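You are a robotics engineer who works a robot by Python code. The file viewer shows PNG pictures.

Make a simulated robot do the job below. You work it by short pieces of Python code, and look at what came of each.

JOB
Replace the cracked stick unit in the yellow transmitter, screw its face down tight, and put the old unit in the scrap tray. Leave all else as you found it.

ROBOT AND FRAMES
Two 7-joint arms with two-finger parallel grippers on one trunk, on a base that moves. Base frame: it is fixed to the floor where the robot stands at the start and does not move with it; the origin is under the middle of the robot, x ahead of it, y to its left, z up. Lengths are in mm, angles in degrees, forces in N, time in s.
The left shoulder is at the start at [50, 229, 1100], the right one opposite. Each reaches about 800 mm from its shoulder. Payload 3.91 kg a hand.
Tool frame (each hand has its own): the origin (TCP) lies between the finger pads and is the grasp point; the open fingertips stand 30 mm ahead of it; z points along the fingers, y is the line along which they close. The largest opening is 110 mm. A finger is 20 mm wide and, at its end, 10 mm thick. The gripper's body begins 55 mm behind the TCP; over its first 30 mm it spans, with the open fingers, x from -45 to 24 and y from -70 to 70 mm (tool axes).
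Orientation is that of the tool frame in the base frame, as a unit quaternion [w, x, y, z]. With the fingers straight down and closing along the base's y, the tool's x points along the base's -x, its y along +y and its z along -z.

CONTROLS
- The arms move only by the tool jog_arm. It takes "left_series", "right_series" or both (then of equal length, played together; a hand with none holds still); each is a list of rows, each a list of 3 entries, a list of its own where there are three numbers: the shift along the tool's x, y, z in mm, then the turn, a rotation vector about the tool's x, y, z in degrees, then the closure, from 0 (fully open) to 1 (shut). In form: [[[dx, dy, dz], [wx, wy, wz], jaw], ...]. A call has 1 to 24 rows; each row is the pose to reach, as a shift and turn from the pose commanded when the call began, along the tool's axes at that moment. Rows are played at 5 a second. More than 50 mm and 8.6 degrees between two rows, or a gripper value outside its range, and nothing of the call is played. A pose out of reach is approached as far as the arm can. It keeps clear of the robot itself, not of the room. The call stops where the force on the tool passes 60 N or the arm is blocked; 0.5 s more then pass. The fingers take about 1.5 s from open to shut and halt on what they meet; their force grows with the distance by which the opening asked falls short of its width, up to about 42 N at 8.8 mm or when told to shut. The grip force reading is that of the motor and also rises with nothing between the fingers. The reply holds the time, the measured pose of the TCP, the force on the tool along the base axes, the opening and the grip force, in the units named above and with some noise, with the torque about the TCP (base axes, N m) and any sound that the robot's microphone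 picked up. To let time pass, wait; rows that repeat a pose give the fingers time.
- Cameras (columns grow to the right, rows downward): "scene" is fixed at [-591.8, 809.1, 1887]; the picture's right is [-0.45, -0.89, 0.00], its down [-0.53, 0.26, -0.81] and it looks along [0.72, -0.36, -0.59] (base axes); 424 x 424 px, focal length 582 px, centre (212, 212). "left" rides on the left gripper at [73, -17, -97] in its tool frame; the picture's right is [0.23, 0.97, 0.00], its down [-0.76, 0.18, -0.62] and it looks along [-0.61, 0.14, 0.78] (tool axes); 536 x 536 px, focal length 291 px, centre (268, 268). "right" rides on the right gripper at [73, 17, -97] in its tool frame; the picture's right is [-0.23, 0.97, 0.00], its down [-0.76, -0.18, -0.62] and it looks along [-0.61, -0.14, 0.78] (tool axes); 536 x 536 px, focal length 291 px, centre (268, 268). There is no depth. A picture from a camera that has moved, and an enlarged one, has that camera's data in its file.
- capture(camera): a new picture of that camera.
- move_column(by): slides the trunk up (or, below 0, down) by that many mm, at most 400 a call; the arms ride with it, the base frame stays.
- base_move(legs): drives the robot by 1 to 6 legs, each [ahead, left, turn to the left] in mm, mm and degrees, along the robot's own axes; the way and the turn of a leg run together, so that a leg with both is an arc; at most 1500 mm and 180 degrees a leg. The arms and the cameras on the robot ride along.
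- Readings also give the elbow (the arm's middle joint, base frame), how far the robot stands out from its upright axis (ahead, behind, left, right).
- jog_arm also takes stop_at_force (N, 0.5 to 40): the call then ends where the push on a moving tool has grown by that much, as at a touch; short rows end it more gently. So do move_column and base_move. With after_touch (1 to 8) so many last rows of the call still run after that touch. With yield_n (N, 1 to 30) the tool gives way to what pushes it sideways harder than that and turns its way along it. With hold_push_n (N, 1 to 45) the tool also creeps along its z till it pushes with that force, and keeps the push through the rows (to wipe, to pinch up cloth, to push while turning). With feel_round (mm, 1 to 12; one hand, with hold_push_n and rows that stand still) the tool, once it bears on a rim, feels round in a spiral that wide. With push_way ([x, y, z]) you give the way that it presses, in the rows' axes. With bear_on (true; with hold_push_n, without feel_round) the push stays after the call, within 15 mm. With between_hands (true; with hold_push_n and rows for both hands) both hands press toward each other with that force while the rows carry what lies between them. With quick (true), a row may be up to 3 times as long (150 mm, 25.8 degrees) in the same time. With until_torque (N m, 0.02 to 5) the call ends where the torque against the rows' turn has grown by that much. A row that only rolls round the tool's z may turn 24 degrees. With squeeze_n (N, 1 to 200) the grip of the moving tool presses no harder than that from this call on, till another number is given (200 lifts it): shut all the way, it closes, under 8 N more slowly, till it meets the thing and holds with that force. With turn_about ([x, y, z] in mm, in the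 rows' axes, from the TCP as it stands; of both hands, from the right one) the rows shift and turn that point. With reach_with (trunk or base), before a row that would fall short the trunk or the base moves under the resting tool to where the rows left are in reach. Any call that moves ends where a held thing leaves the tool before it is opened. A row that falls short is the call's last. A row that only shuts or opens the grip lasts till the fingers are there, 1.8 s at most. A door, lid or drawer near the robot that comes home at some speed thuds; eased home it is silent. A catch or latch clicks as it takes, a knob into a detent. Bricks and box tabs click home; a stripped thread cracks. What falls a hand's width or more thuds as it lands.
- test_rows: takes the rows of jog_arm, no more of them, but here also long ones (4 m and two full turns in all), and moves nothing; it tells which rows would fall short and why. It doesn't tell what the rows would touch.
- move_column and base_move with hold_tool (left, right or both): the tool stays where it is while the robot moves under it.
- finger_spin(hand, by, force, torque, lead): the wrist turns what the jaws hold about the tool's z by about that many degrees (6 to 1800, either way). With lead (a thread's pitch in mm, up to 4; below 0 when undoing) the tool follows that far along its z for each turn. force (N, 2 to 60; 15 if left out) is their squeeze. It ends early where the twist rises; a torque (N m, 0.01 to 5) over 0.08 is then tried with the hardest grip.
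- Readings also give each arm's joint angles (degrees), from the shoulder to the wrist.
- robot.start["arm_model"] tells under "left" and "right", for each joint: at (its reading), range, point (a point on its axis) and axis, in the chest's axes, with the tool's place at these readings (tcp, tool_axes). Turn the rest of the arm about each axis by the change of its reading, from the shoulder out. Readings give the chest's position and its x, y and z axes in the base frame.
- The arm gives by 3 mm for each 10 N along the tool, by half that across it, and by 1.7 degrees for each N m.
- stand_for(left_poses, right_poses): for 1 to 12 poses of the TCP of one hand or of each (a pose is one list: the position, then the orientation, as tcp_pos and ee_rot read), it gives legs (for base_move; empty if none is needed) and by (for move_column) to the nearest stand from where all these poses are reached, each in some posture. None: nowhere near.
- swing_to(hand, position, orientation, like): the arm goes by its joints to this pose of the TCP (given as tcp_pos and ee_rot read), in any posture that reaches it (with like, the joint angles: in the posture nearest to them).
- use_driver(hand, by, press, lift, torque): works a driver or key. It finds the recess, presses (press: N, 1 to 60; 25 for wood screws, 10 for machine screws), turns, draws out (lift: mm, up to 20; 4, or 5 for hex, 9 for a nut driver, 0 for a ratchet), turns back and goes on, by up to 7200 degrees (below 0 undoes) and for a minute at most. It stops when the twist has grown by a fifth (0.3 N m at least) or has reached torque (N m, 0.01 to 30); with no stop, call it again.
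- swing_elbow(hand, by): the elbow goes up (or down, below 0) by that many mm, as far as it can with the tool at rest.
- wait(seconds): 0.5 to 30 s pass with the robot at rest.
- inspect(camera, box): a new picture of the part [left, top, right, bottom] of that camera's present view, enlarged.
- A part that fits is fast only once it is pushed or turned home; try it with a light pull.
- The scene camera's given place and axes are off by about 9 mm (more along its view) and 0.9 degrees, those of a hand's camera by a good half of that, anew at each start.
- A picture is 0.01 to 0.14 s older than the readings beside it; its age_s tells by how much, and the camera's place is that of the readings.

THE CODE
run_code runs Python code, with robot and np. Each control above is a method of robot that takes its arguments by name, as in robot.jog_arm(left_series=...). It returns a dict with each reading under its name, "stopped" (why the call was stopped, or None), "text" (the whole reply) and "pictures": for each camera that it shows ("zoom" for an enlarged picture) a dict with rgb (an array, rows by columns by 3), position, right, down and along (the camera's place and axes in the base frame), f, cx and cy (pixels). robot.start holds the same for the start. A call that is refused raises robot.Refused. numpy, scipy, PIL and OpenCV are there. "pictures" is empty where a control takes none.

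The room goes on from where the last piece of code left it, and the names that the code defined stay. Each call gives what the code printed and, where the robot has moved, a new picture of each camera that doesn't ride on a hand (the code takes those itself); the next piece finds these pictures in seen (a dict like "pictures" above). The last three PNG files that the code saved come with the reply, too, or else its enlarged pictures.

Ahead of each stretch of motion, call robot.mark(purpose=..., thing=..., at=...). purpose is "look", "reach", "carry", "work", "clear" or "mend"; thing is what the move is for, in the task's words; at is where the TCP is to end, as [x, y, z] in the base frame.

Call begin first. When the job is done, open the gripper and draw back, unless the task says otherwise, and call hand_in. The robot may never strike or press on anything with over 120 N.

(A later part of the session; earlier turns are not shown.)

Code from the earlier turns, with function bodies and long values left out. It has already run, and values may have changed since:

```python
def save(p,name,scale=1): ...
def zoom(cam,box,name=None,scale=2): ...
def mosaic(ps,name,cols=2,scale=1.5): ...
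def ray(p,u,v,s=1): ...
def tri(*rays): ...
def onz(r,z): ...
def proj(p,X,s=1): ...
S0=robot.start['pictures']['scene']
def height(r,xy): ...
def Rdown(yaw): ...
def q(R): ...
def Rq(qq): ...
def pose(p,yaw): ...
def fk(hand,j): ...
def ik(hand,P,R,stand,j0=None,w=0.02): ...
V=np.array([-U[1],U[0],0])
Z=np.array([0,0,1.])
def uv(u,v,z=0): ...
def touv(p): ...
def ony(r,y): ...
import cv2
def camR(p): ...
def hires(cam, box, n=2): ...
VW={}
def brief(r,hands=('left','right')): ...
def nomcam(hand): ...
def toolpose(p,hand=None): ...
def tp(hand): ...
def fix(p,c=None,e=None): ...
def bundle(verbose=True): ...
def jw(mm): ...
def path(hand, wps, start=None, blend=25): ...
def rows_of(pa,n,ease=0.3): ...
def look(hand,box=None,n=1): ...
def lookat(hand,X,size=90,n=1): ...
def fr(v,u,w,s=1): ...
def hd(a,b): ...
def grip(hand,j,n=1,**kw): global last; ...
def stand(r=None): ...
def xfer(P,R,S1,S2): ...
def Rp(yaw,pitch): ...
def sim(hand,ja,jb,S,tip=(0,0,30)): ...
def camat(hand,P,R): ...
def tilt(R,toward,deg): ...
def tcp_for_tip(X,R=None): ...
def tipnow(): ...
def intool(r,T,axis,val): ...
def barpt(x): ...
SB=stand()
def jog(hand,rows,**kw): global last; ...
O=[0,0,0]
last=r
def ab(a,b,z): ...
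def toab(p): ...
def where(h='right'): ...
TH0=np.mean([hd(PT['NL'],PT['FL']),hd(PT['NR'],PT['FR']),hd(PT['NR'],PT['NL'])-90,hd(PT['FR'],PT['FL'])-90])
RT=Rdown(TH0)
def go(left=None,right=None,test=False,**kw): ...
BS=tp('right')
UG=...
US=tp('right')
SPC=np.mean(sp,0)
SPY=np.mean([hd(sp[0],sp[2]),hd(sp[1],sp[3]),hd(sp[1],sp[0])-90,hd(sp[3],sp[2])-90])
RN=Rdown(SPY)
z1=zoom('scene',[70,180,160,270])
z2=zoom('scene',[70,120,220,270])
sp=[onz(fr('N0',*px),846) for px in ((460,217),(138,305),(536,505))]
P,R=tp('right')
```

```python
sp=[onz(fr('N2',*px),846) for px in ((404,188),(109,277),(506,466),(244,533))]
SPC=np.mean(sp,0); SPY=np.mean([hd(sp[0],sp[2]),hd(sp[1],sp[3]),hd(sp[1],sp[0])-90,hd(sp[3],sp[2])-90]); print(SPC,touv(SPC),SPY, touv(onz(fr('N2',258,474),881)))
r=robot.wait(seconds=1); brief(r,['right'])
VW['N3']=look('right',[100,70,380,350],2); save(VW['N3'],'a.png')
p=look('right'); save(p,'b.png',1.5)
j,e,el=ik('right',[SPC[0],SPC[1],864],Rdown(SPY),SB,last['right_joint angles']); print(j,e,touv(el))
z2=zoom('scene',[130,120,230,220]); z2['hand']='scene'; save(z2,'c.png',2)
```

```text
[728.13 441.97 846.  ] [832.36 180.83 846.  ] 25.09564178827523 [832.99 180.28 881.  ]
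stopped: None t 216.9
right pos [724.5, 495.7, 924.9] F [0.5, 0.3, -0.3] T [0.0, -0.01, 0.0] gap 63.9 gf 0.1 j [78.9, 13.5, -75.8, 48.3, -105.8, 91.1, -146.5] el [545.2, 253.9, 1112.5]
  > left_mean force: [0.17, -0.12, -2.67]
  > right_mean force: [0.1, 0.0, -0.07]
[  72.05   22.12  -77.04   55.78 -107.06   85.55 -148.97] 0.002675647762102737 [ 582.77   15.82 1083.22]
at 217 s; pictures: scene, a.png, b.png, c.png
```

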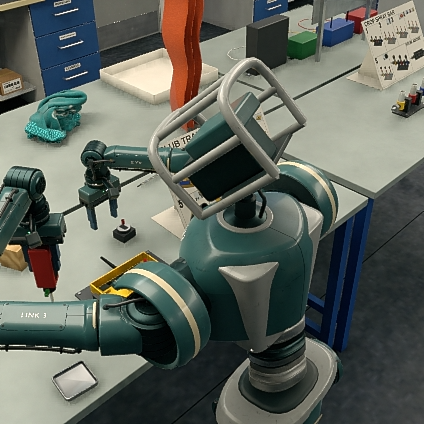

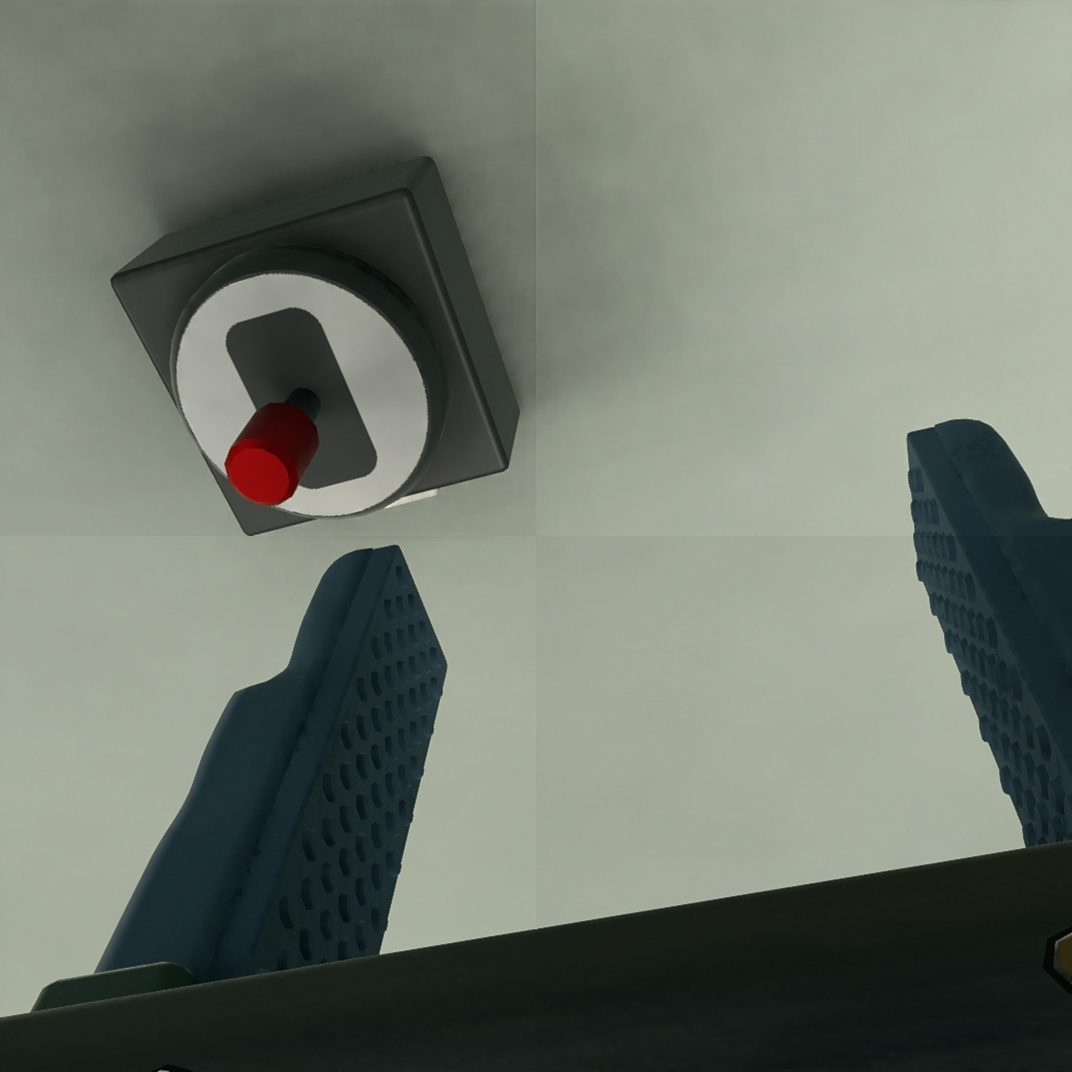

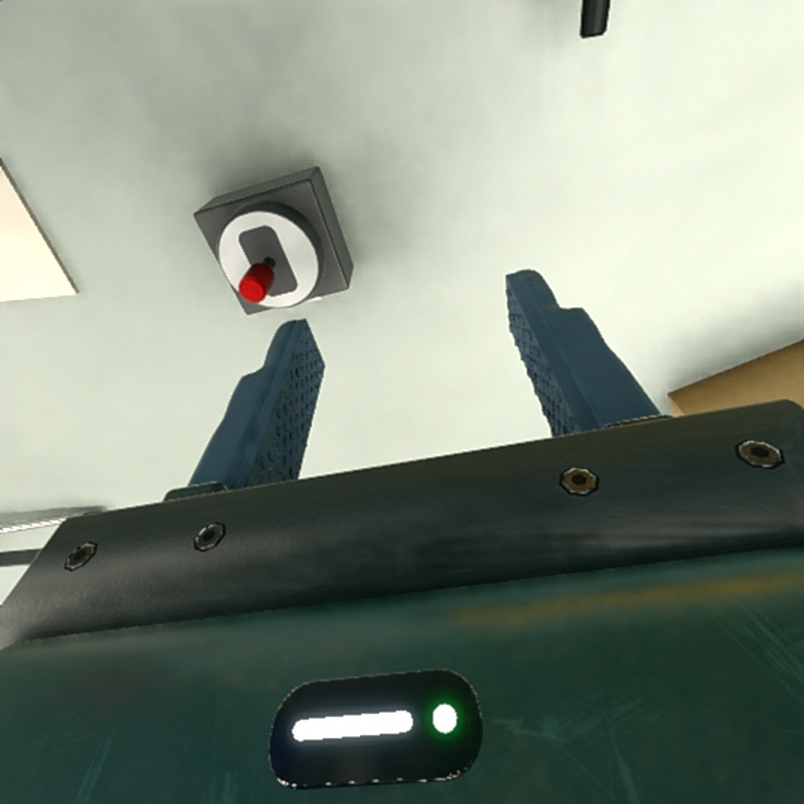

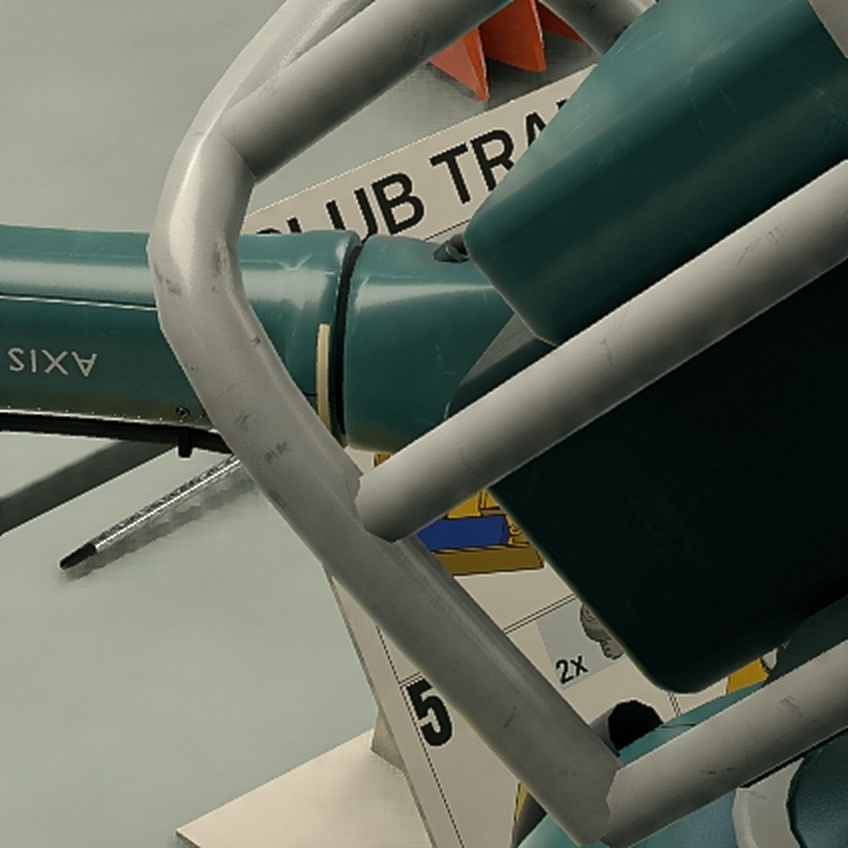

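```python
e1,e2=onz(fr(p,0,158,1.5),823),onz(fr(p,77,293,1.5),823); print(touv(e1),touv(e2))
n=np.cross(e2-e1,Z); n/=np.linalg.norm(n)
def onpl(r,p0,n): o,d=r; return o+d*((p0-o)@n)/(d@n)
c1=onpl(fr(S0,153,147),e1,n); c2=onpl(fr(z2,465,845,2),e1,n); c3=onpl(fr(z2,375,620,2),e1,n); print(touv(c1),touv(c2),touv(c3))
for z in (864,925):
    j,e,el=ik('right',[SPC[0],SPC[1],z],Rdown(SPY),SB,last['right_joint angles']); wr_=np.array([SPC[0],SPC[1],z+190])
    for dz in (0,-30):
        e_=el+[0,0,dz]
        print(z,dz,min(np.linalg.norm(e_+(wr_-e_)*s-(c2+(c1-c2)*t)) for s in np.linspace(0,1,50) for t in np.linspace(0,1,50)))
```

```text
[785.53  76.3  823.  ] [843.72  71.54 823.  ]
[ 799.49   75.16 1090.51] [671.88  85.6  914.16] [714.3   82.13 981.6 ]
864 0 53.40965636056499
864 -30 48.90186038082059
925 0 70.59353193771884
925 -30 66.44877207146584
at 217 s; pictures: none, as the robot has not moved
```

```python
RN=Rdown(SPY)
robot.mark(purpose='reach',thing='new stick unit',at=[float(SPC[0]),float(SPC[1]),864.])
r=robot.swing_elbow(hand='right',by=110); last=r; brief(r,['right']); print(touv(r['right_elbow']))
j,e,el=ik('right',[SPC[0],SPC[1],864],RN,SB,last['right_joint angles']); wr_=np.array([SPC[0],SPC[1],864+190])
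print(touv(el),min(np.linalg.norm(el+(wr_-el)*s-(c2+(c1-c2)*t)) for s in np.linspace(0,1,50) for t in np.linspace(0,1,50)))
go(right=[([SPC[0],SPC[1],921],RN,jw(62))],step=20)
P,R=tp('right'); print(P-SPC,touv(last['right_elbow']))
VW['N4']=look('right',[130,70,410,350],2); save(VW['N4'],'a.png')
```

```text
stopped: None t 218.7
right pos [724.3, 495.9, 924.8] F [0.0, 0.6, -0.1] T [0.03, 0.04, -0.01] gap 63.9 gf 0.1 j [102.0, 6.7, -136.9, 48.3, -48.1, 67.3, -152.1] el [536.7, 282.7, 1217.2]
[ 599.5    92.57 1217.2 ]
[ 601.22   56.18 1200.32] 75.46623180423497
stopped: None t 220.0
right pos [729.0, 440.6, 920.9] F [-0.2, 0.4, -0.9] T [0.0, 0.02, -0.02] gap 63.9 gf 0.0 j [101.6, 19.2, -127.7, 59.9, -61.8, 67.6, -150.0] el [553.8, 220.1, 1214.8]
  > right joints allow a turn about the tool's z of: [330.0, -20.0]
[-1.42 -0.38 75.34] [ 595.29   27.81 1214.8 ]
at 220 s; pictures: scene, a.png
```

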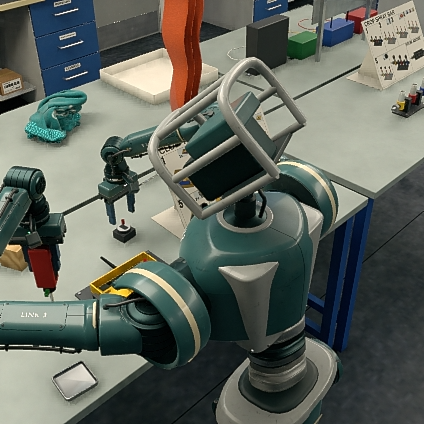

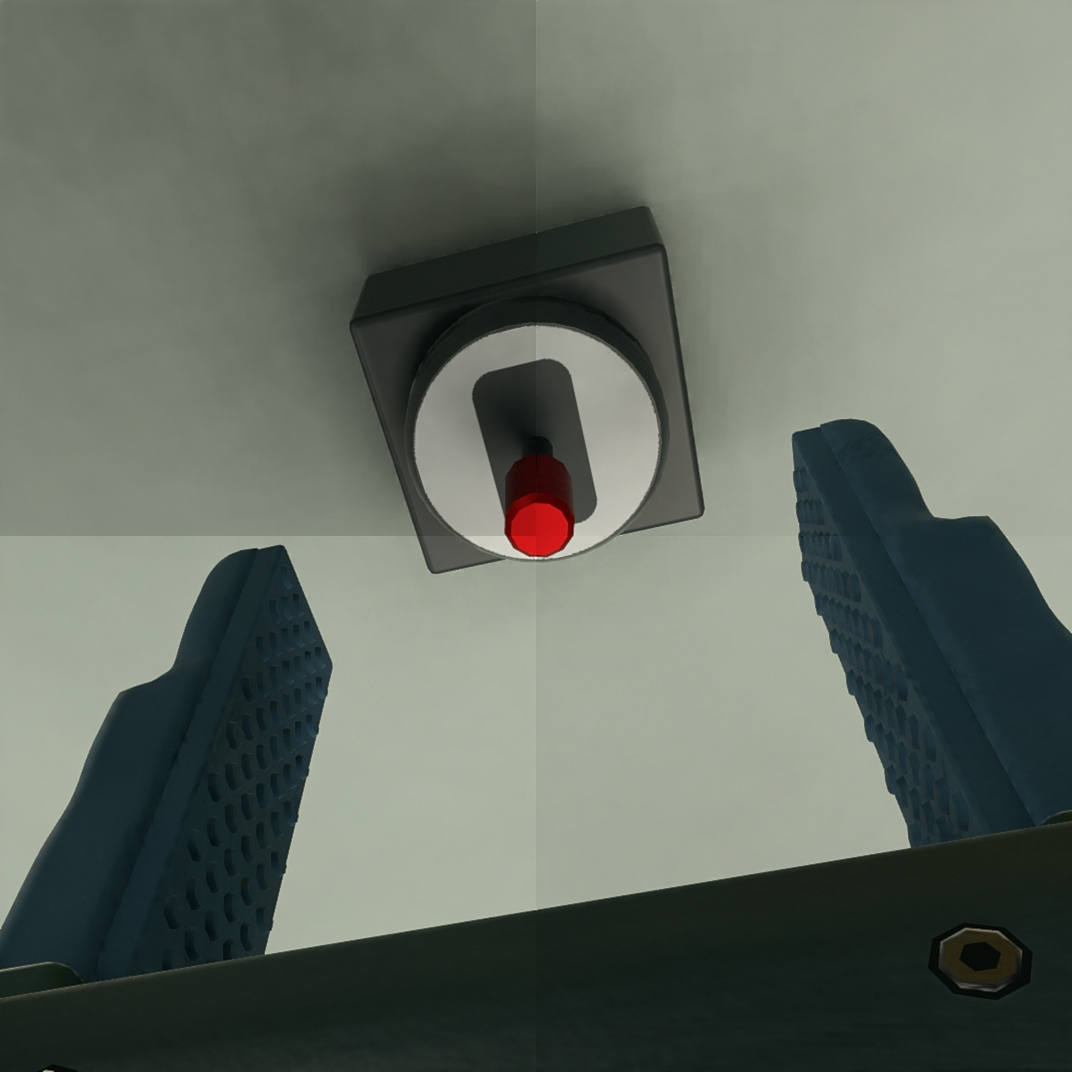

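```python
sp=[onz(fr('N4',*px),846) for px in ((662,246),(351,323),(703,514),(431,573))]
SPC=np.mean(sp,0); SPY=np.mean([hd(sp[0],sp[2]),hd(sp[1],sp[3]),hd(sp[1],sp[0])-90,hd(sp[3],sp[2])-90]); print(SPC,SPY,onz(fr('N4',539,529),881))
RN=Rdown(SPY)
r=go(right=[([SPC[0],SPC[1],865],RN,jw(58))],step=14,stop_at_force=6)
P,R=tp('right'); d=R.inv().apply(SPC-P); print(d)
if r['stopped'] is None:
    jog('right',[([0,d[1],0],O,1.0)]*3)
NG=tp('right'); print(NG[0])
VW['N5']=look('right',[130,110,410,390],2); mosaic([VW['U1'],VW['N5']],'a.png',2,0.8)
```

```text
[727.62 440.67 846.  ] 25.146837033056066 [728.38 440.78 881.  ]
stopped: None t 222.8
right pos [729.2, 439.7, 865.7] F [0.0, -0.7, -0.1] T [0.0, 0.0, 0.02] gap 58.0 gf 0.1 j [92.4, 19.1, -121.9, 55.5, -69.2, 66.1, -150.0] el [552.2, 224.5, 1170.3]
  > right joints allow a turn about the tool's z of: [330.0, -20.0]
[ 0.63  1.5  18.85]
stopped: None t 223.9
right pos [729.5, 441.8, 864.3] F [-0.2, 0.7, 1.3] T [0.0, -0.05, -0.03] gap 49.0 gf 41.8 j [92.3, 18.9, -121.7, 55.3, -69.1, 66.3, -150.1] el [554.9, 223.7, 1170.2]
  > left_mean force: [0.3, -0.12, -3.15]
  > right_mean force: [0.19, 0.24, 0.51]
  > right joints allow a turn about the tool's z of: [330.0, -20.0]
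[729.63 442.21 864.1 ]
at 224 s; pictures: scene, a.png
```

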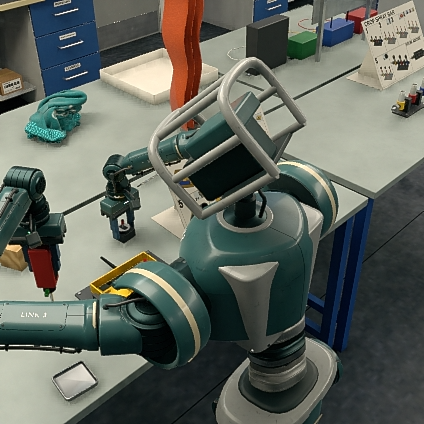

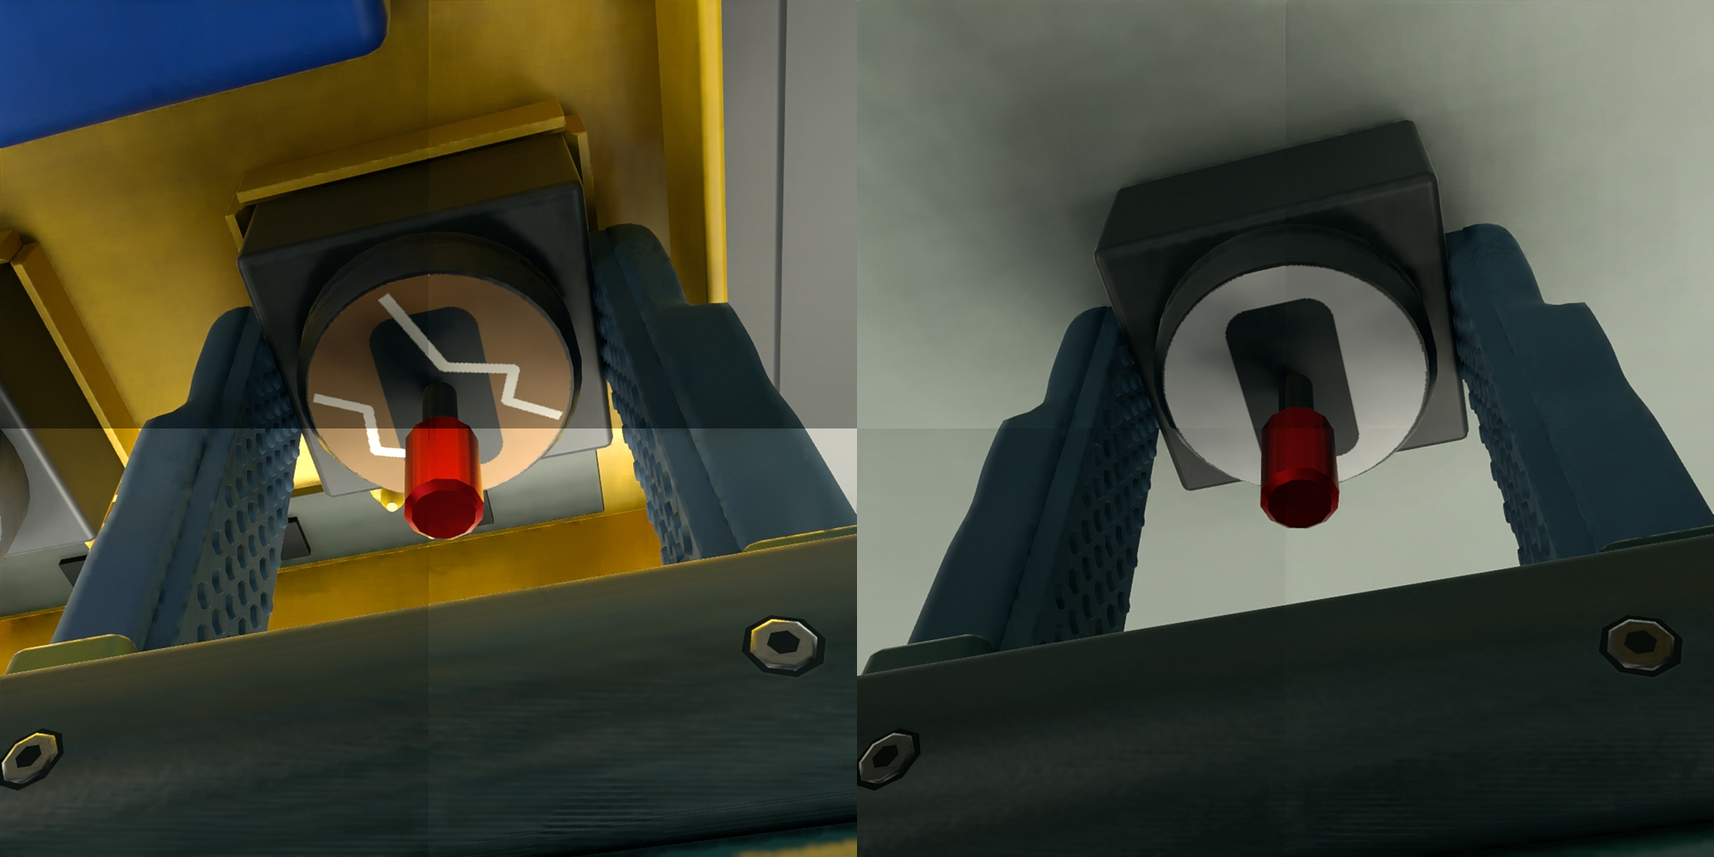

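```python
TU=toolpose(VW['U1']);TN=toolpose(VW['N5'])
o1=intool(fr('U1',444,512,0.8),TU,2,-17);n1=intool(fr('N5',1300-857.6,502,0.8),TN,2,-17); print(o1,n1)
dN=n1-o1
PU=UG[0]-UG[1].apply(dN); print(toab(PU))
robot.mark(purpose='carry',thing='new stick unit',at=PU.tolist())
go(right=[(NG[0]+[0,0,70]+V*8,None,None),(PU+[0,0,65],RT,None),(PU+[0,0,20],RT,None)],step=36,blend=18)
where()
VW['N6']=look('right',[130,110,410,390],2); mosaic([VW['U2'],VW['N6']],'a.png',2,0.8)
```

```text
[ -0.43  -0.48 -17.  ] [  1.16  -0.33 -17.  ]
[ 12.79  44.91 875.29]
stopped: None t 227.2
right pos [497.3, 538.4, 896.6] F [0.0, 0.1, -0.3] T [0.0, 0.01, -0.08] gap 49.0 gf 41.6 j [105.2, 7.5, -122.9, 94.7, -75.2, 58.9, -96.2] el [532.9, 281.0, 1237.0]
  > right joints allow a turn about the tool's z of: [280.0, -70.0]
right ab [ 11.49  45.52 896.81] rot [0.08 0.08 0.34]
at 227 s; pictures: scene, a.png
```

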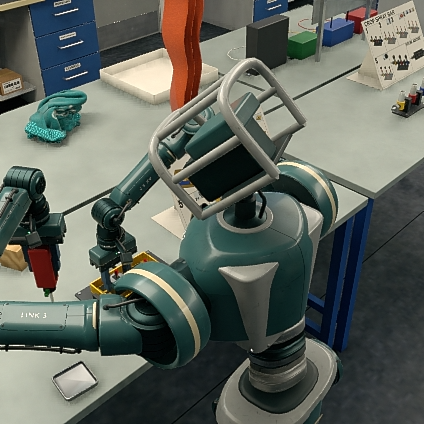

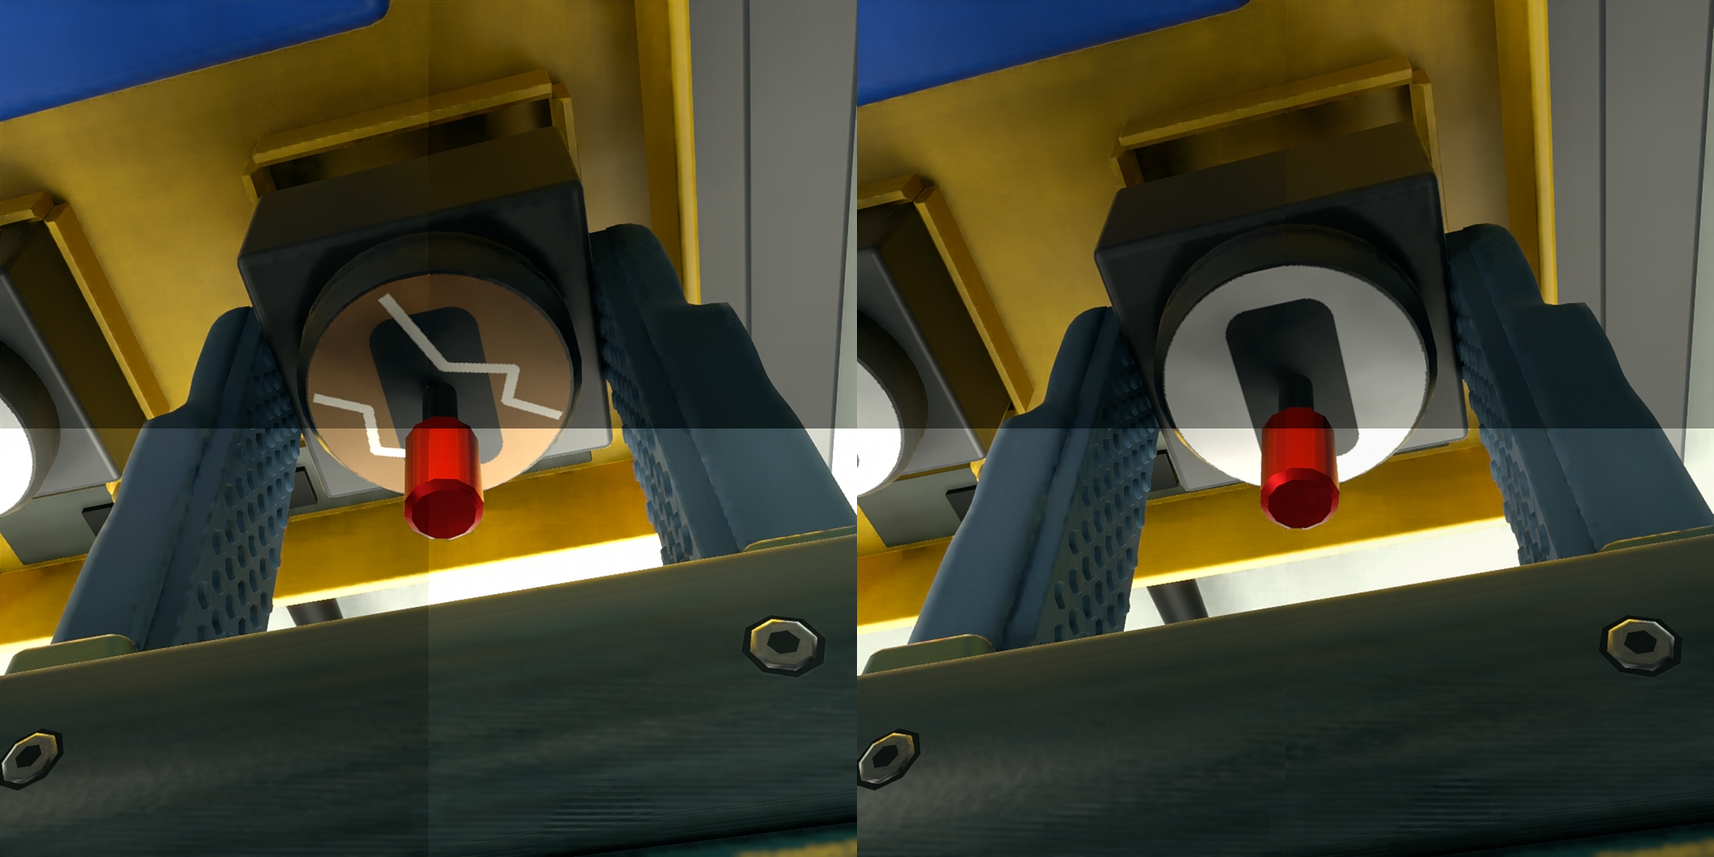

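```python
r=go(right=[(ab(13,45.4,888),RT,None),(ab(13,45.4,872),RT,None)],step=3,blend=2,stop_at_force=8)
where()
VW['N7']=look('right',[130,110,410,390],2); mosaic([VW['U1'],VW['N7']],'a.png',2,0.8)
```

```text
stopped: stopped in row 12 (right hand): the force on the tool changed by as much as was asked; the commanded pose now lies on the row's line, as far along as the tool got t 230.3
right pos [497.4, 538.7, 876.6] F [-3.6, 0.1, 1.0] T [0.0, 0.06, 0.06] gap 49.0 gf 41.7 j [102.7, 6.7, -124.2, 93.4, -77.0, 57.3, -95.3] el [533.3, 287.1, 1226.8]
  > right joints allow a turn about the tool's z of: [280.0, -70.0]
  > stopped in row 12 (right hand): the force on the tool changed by as much as was asked; the commanded pose now lies on the row's line, as far along as the tool got
right ab [ 12.53  45.03 875.59] rot [ 0.03  0.16 -0.31]
at 230 s; pictures: scene, a.png
```

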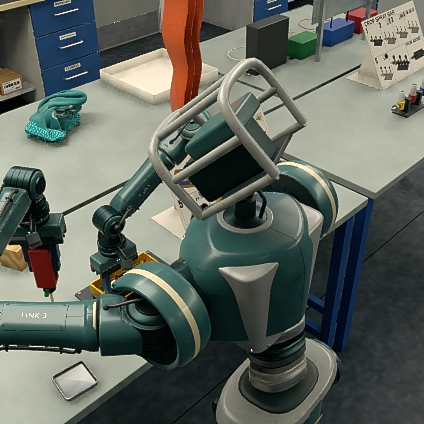

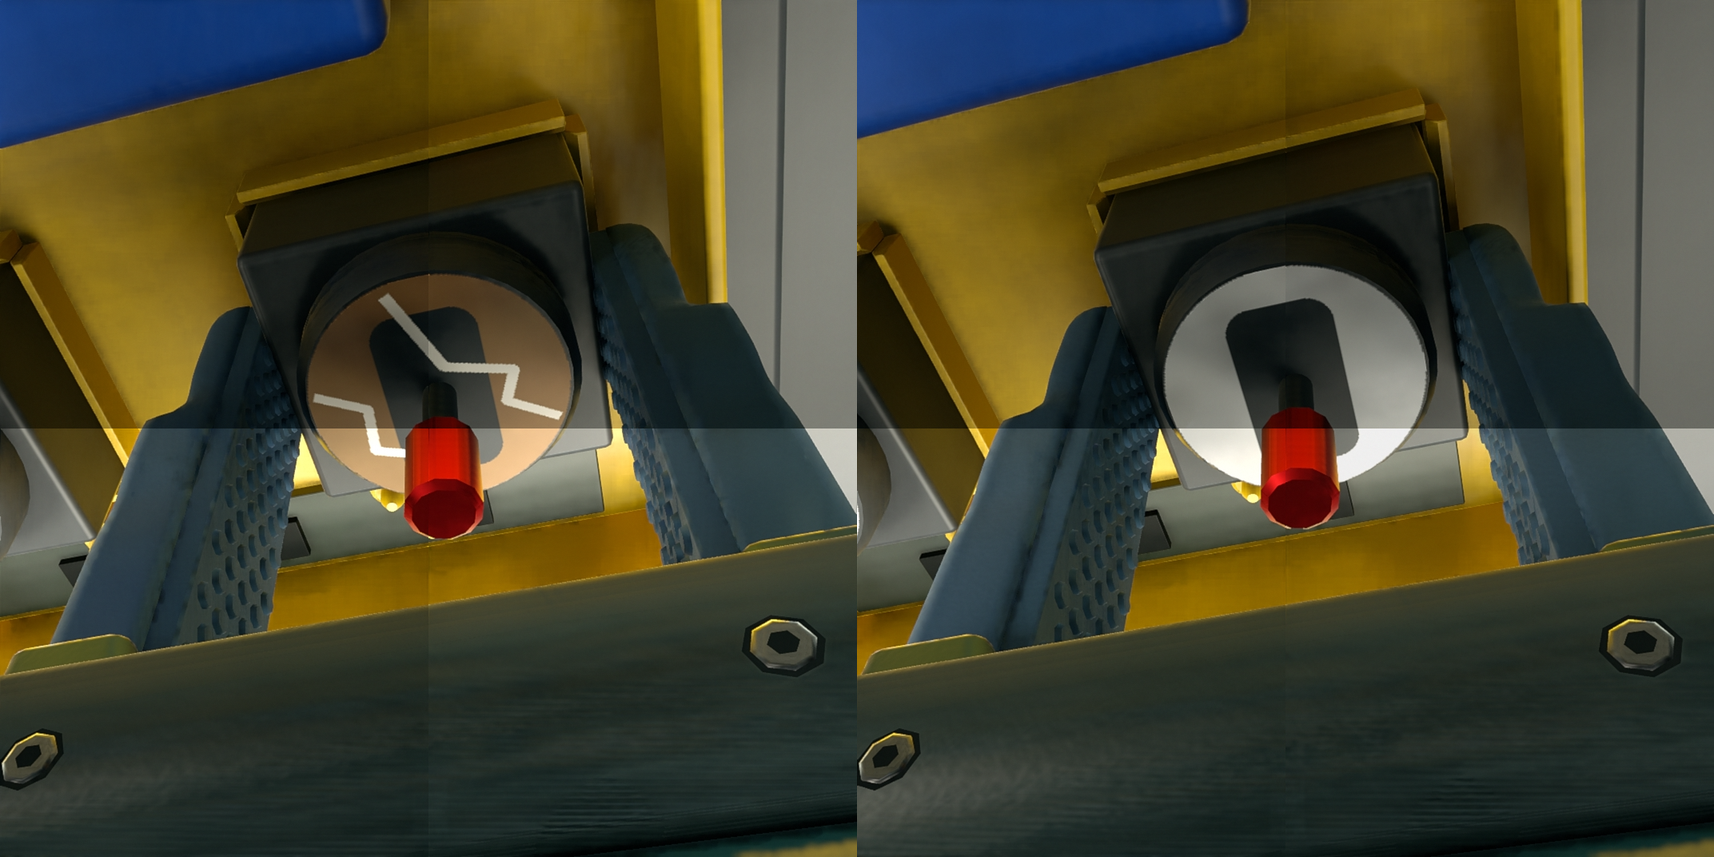

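```python
robot.mark(purpose='work',thing='new stick unit',at=PU.tolist())
jog('right',[(O,O,1.0)]*5,hold_push_n=14)
P,R=where()
robot.mark(purpose='clear',thing='new stick unit',at=(P+[0,0,65]).tolist())
jog('right',[([0,0,-2],O,jw(55)),([0,0,-2],O,jw(55))])
P,R=where()
go(right=[(ab(12.5,45.3,940),RT,None)],step=22)
where()
VW['N8']=look('right',[130,30,410,310],2); save(VW['N8'],'a.png')
VW['L19']=look('left',[85,190,195,300],1); mosaic([VW['L17'],VW['L19']],'b.png')
```

```text
stopped: None t 231.4
right pos [497.3, 538.7, 876.4] F [-4.7, -0.4, 13.5] T [-0.12, 0.02, 0.0] gap 49.0 gf 41.9 j [102.6, 6.6, -124.2, 93.2, -77.1, 57.4, -95.3] el [534.7, 286.4, 1224.3]
  > left_mean force: [0.17, 0.09, -3.38]
  > right_mean force: [-4.52, -0.67, 11.37]
  > right joints allow a turn about the tool's z of: [280.0, -70.0]
right ab [ 10.93  45.51 876.68] rot [ 0.04  0.02 -0.22]
stopped: None t 232.1
right pos [497.8, 538.1, 870.7] F [-0.9, 0.1, 0.0] T [-0.01, 0.03, 0.0] gap 54.8 gf 0.0 j [102.1, 6.5, -124.5, 92.9, -77.4, 57.2, -95.4] el [537.1, 286.0, 1221.0]
  > right joints allow a turn about the tool's z of: [280.0, -70.0]
right ab [ 13.44  44.68 871.72] rot [-0.08  0.05 -0.29]
stopped: None t 233.4
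right pos [496.9, 539.1, 939.5] F [-0.7, 0.5, -0.4] T [-0.03, -0.01, -0.02] gap 54.8 gf 0.0 j [108.9, 9.5, -118.9, 96.1, -72.1, 63.9, -96.7] el [532.7, 268.2, 1258.7]
  > right joints allow a turn about the tool's z of: [290.0, -70.0]
right ab [ 12.05  45.98 941.28] rot [-0.15  0.   -0.19]
at 233 s; pictures: scene, a.png, b.png
```

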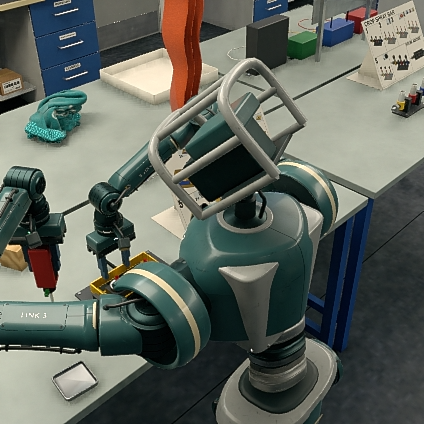

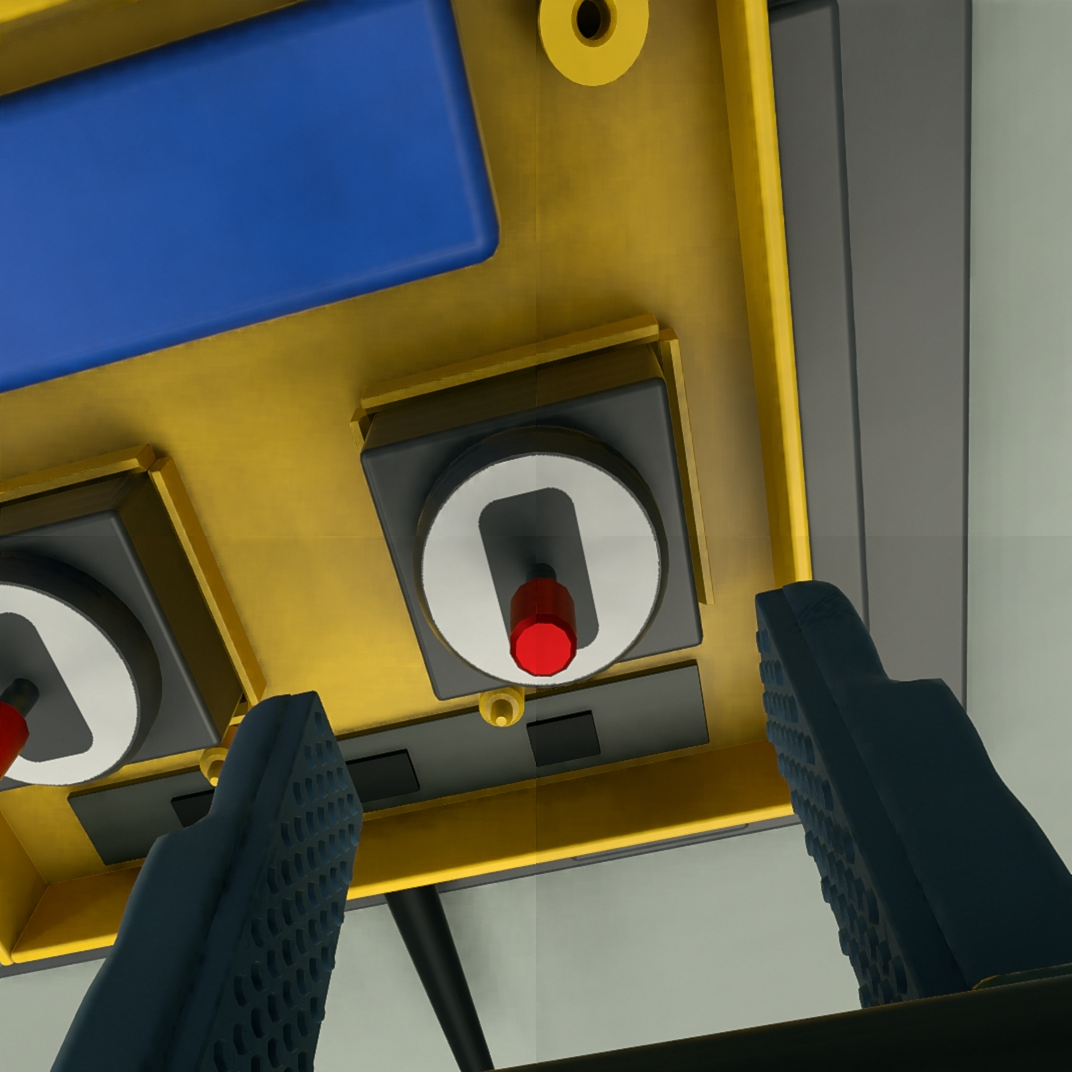

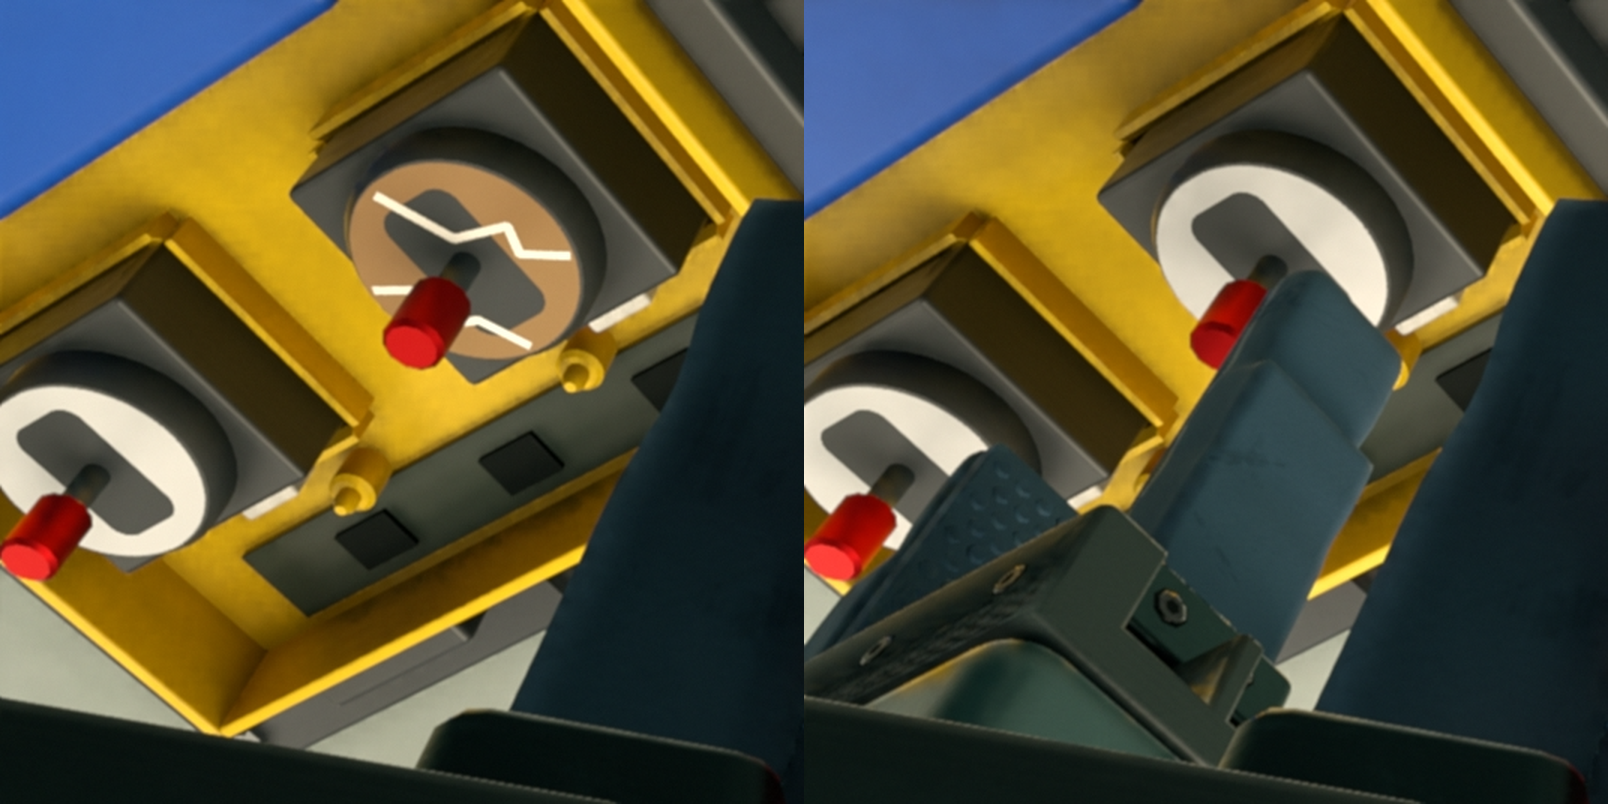

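```python
robot.mark(purpose='reach',thing='green bridge board',at=BS[0].tolist())
go(right=[(BS[0]+[0,0,85],BS[1],jw(38)),(BS[0]+[0,0,25],BS[1],jw(38))],blend=20)
VW['B4']=look('right',[130,70,410,350],2); save(VW['B4'],'a.png')
print(tp('right')[0]-BS[0])
```

```text
stopped: None t 236.3
right pos [538.9, 282.1, 875.9] F [0.6, -0.7, 0.2] T [-0.02, 0.01, -0.02] gap 37.9 gf 0.1 j [101.9, 59.9, -125.2, 123.4, -99.4, 66.1, -111.1] el [504.8, 11.4, 1190.4]
  > right joints allow a turn about the tool's z of: [280.0, -60.0]
[ 0.1  -1.11 23.44]
at 236 s; pictures: scene, a.png
```

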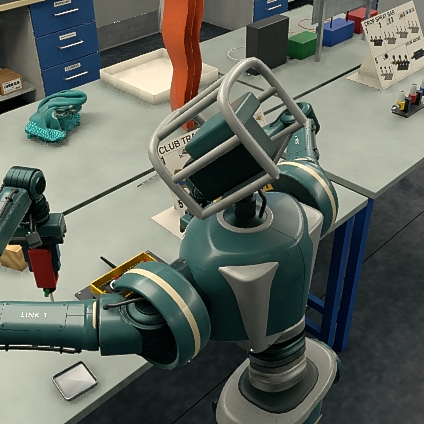

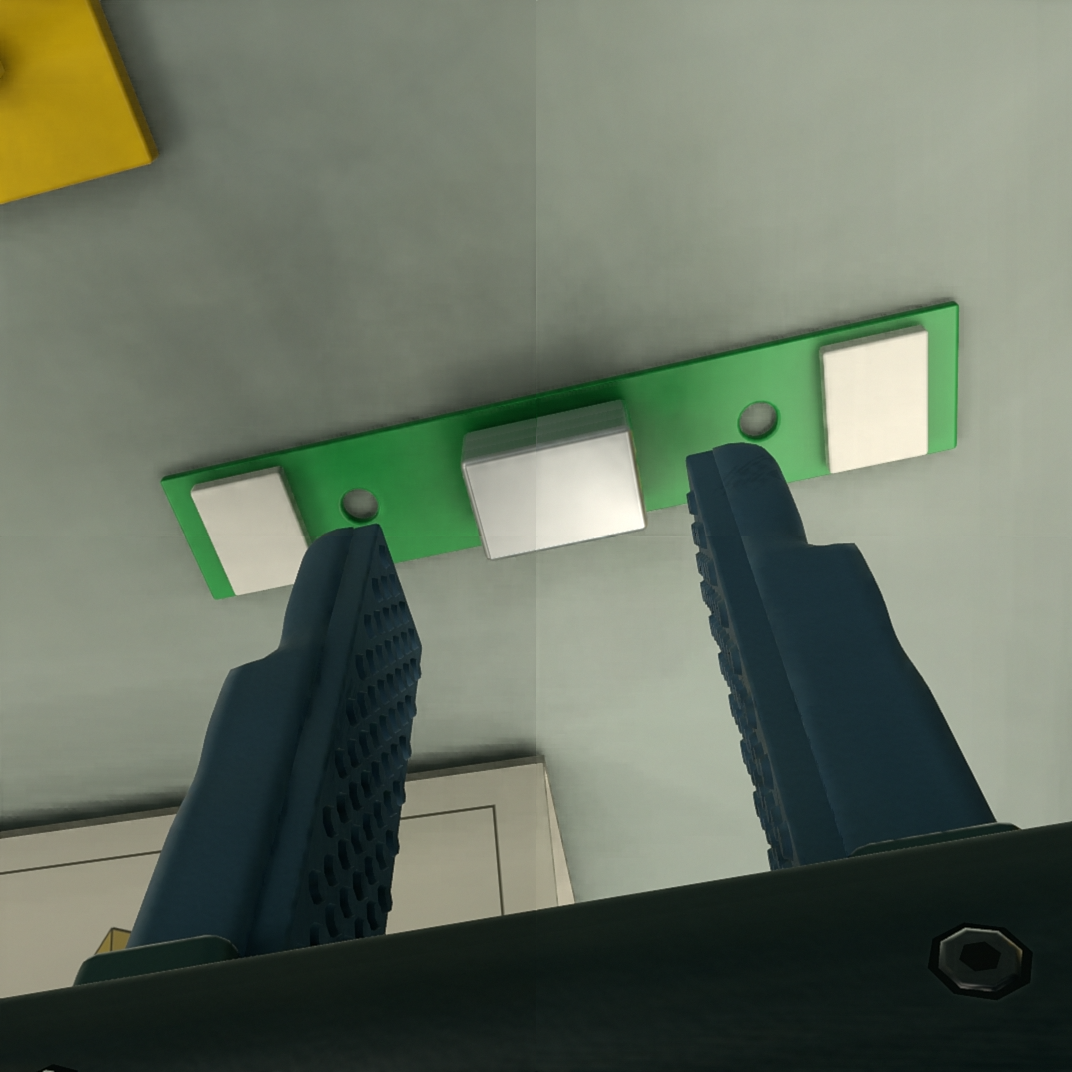

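```python
r=go(right=[(BS[0]+[0,0,0.3],BS[1],jw(32))],step=10)
print(tp('right')[0]-BS[0])
grip('right',1.0,2)
BN=tp('right')
VW['B5']=look('right',[130,110,410,390],2); mosaic([VW['B2'],VW['B5']],'a.png',2,0.8)
def match(va,vb,px,w=30,sr=40,guess=(0,0)):
    a=cv2.cvtColor(VW[va]['rgb'],cv2.COLOR_RGB2LAB).astype(np.float32);b=cv2.cvtColor(VW[vb]['rgb'],cv2.COLOR_RGB2LAB).astype(np.float32)
    x,y=map(int,px); T=a[y-w:y+w+1,x-w:x+w+1]; X=x+guess[0];Y=y+guess[1]; x0=max(0,X-w-sr);y0=max(0,Y-w-sr)
    S=b[y0:Y+w+sr+1,x0:X+w+sr+1]; m=cv2.matchTemplate(S,T,cv2.TM_CCOEFF_NORMED); _,v,_,(i,j)=cv2.minMaxLoc(m)
    sub=lambda l,c,r:0.5*(l-r)/(l-2*c+r)
    di=sub(m[j,i-1],m[j,i],m[j,i+1]) if 0<i<m.shape[1]-1 else 0; dj=sub(m[j-1,i],m[j,i],m[j+1,i]) if 0<j<m.shape[0]-1 else 0
    return np.array([x0+i+di+w,y0+j+dj+w])+(np.array(px)-[x,y]),v
for px in ((772,338),(326,432),(960,240),(140,415)):
    m,v=match('B2','B5',px); print(px,m,v,intool(fr('B2',*px),toolpose(VW['B2']),2,31.7),intool(fr('B5',*m),toolpose(VW['B5']),2,31.7))
```

```text
stopped: None t 237.6
right pos [541.0, 284.6, 852.6] F [0.4, -0.1, 0.3] T [-0.02, -0.01, -0.01] gap 31.8 gf 0.0 j [98.3, 58.3, -125.8, 121.0, -101.5, 63.2, -110.4] el [510.9, 16.5, 1180.1]
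  > right joints allow a turn about the tool's z of: [280.0, -60.0]
[ 1.87 -0.62 -0.32]
stopped: None t 238.3
right pos [541.2, 283.7, 851.9] F [-0.6, 0.2, -0.1] T [0.0, 0.01, -0.01] gap 22.5 gf 42.4 j [98.3, 58.5, -125.9, 121.1, -101.6, 63.2, -110.4] el [513.3, 14.6, 1179.9]
  > left_mean force: [0.02, -0.17, -3.35]
  > right_mean force: [0.06, 0.33, 0.34]
  > right joints allow a turn about the tool's z of: [280.0, -60.0]
(772, 338) [771.84 333.41] 0.9884968996047974 [ 1.63 29.44 31.7 ] [ 2.27 29.48 31.7 ]
(326, 432) [323.87 430.35] 0.943311870098114 [  1.83 -30.22  31.7 ] [  2.13 -30.41  31.7 ]
(960, 240) [960.19 233.76] 0.9955761432647705 [ 9.13 52.64 31.7 ] [ 9.9  52.66 31.7 ]
(140, 415) [135.29 413.16] 0.9938702583312988 [  9.95 -53.34  31.7 ] [ 10.35 -53.83  31.7 ]
at 238 s; pictures: scene, a.png
```

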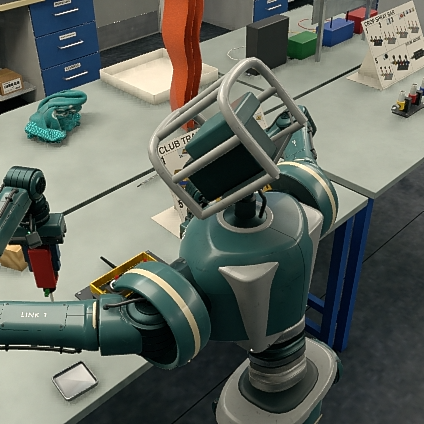

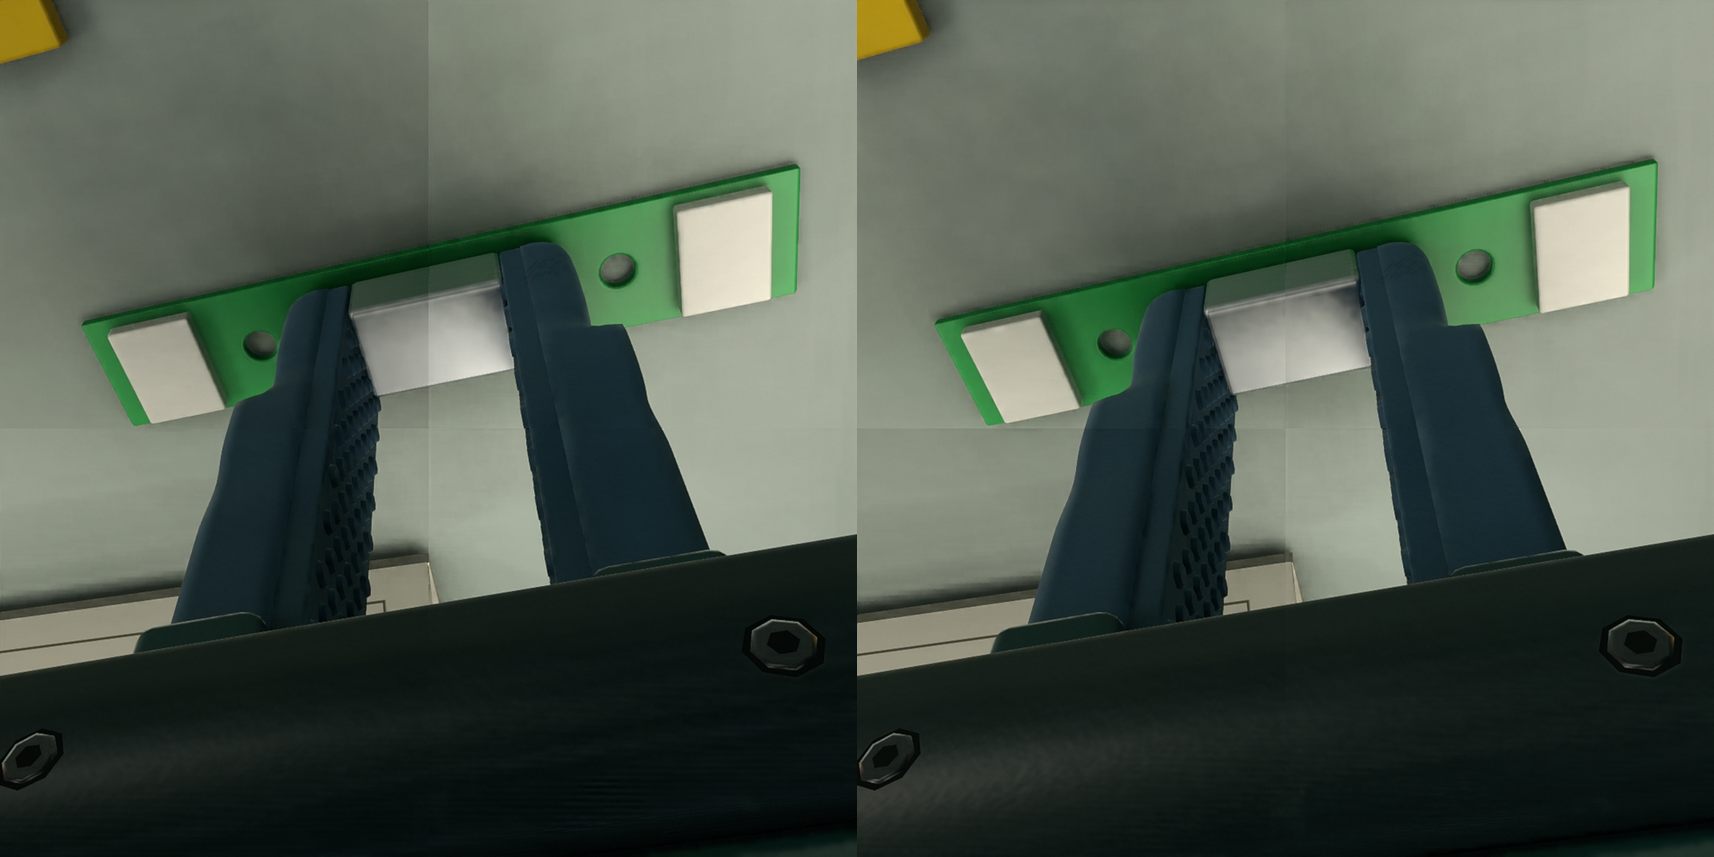

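```python
RB2=Rdown(TH0-0.5)
robot.mark(purpose='carry',thing='green bridge board',at=ab(48.4,-0.5,876).tolist())
go(right=[(BN[0]+[0,0,78],RB2,None),(ab(52,-110,938),RB2,None),(ab(52,-0.5,932),RB2,None),(ab(50,-0.5,892),RB2,None)],step=34,blend=16)
where(); print(toab(last['right_tcp_pos']))
VW['B6']=look('right',[130,110,410,390],2); mosaic([VW['B1'],VW['B6']],'a.png',2,0.8)
```

```text
stopped: None t 241.6
right pos [547.3, 509.5, 890.9] F [0.5, 0.1, -0.8] T [-0.02, -0.01, 0.03] gap 22.5 gf 42.5 j [95.2, 18.6, -112.2, 92.2, -85.6, 69.6, -102.2] el [555.6, 226.6, 1186.3]
  > right joints allow a turn about the tool's z of: [290.0, -70.0]
right ab [ 50.91   0.19 890.48] rot [-0.33  0.07 -0.68]
[ 51.14   0.76 890.9 ]
at 242 s; pictures: scene, a.png
```

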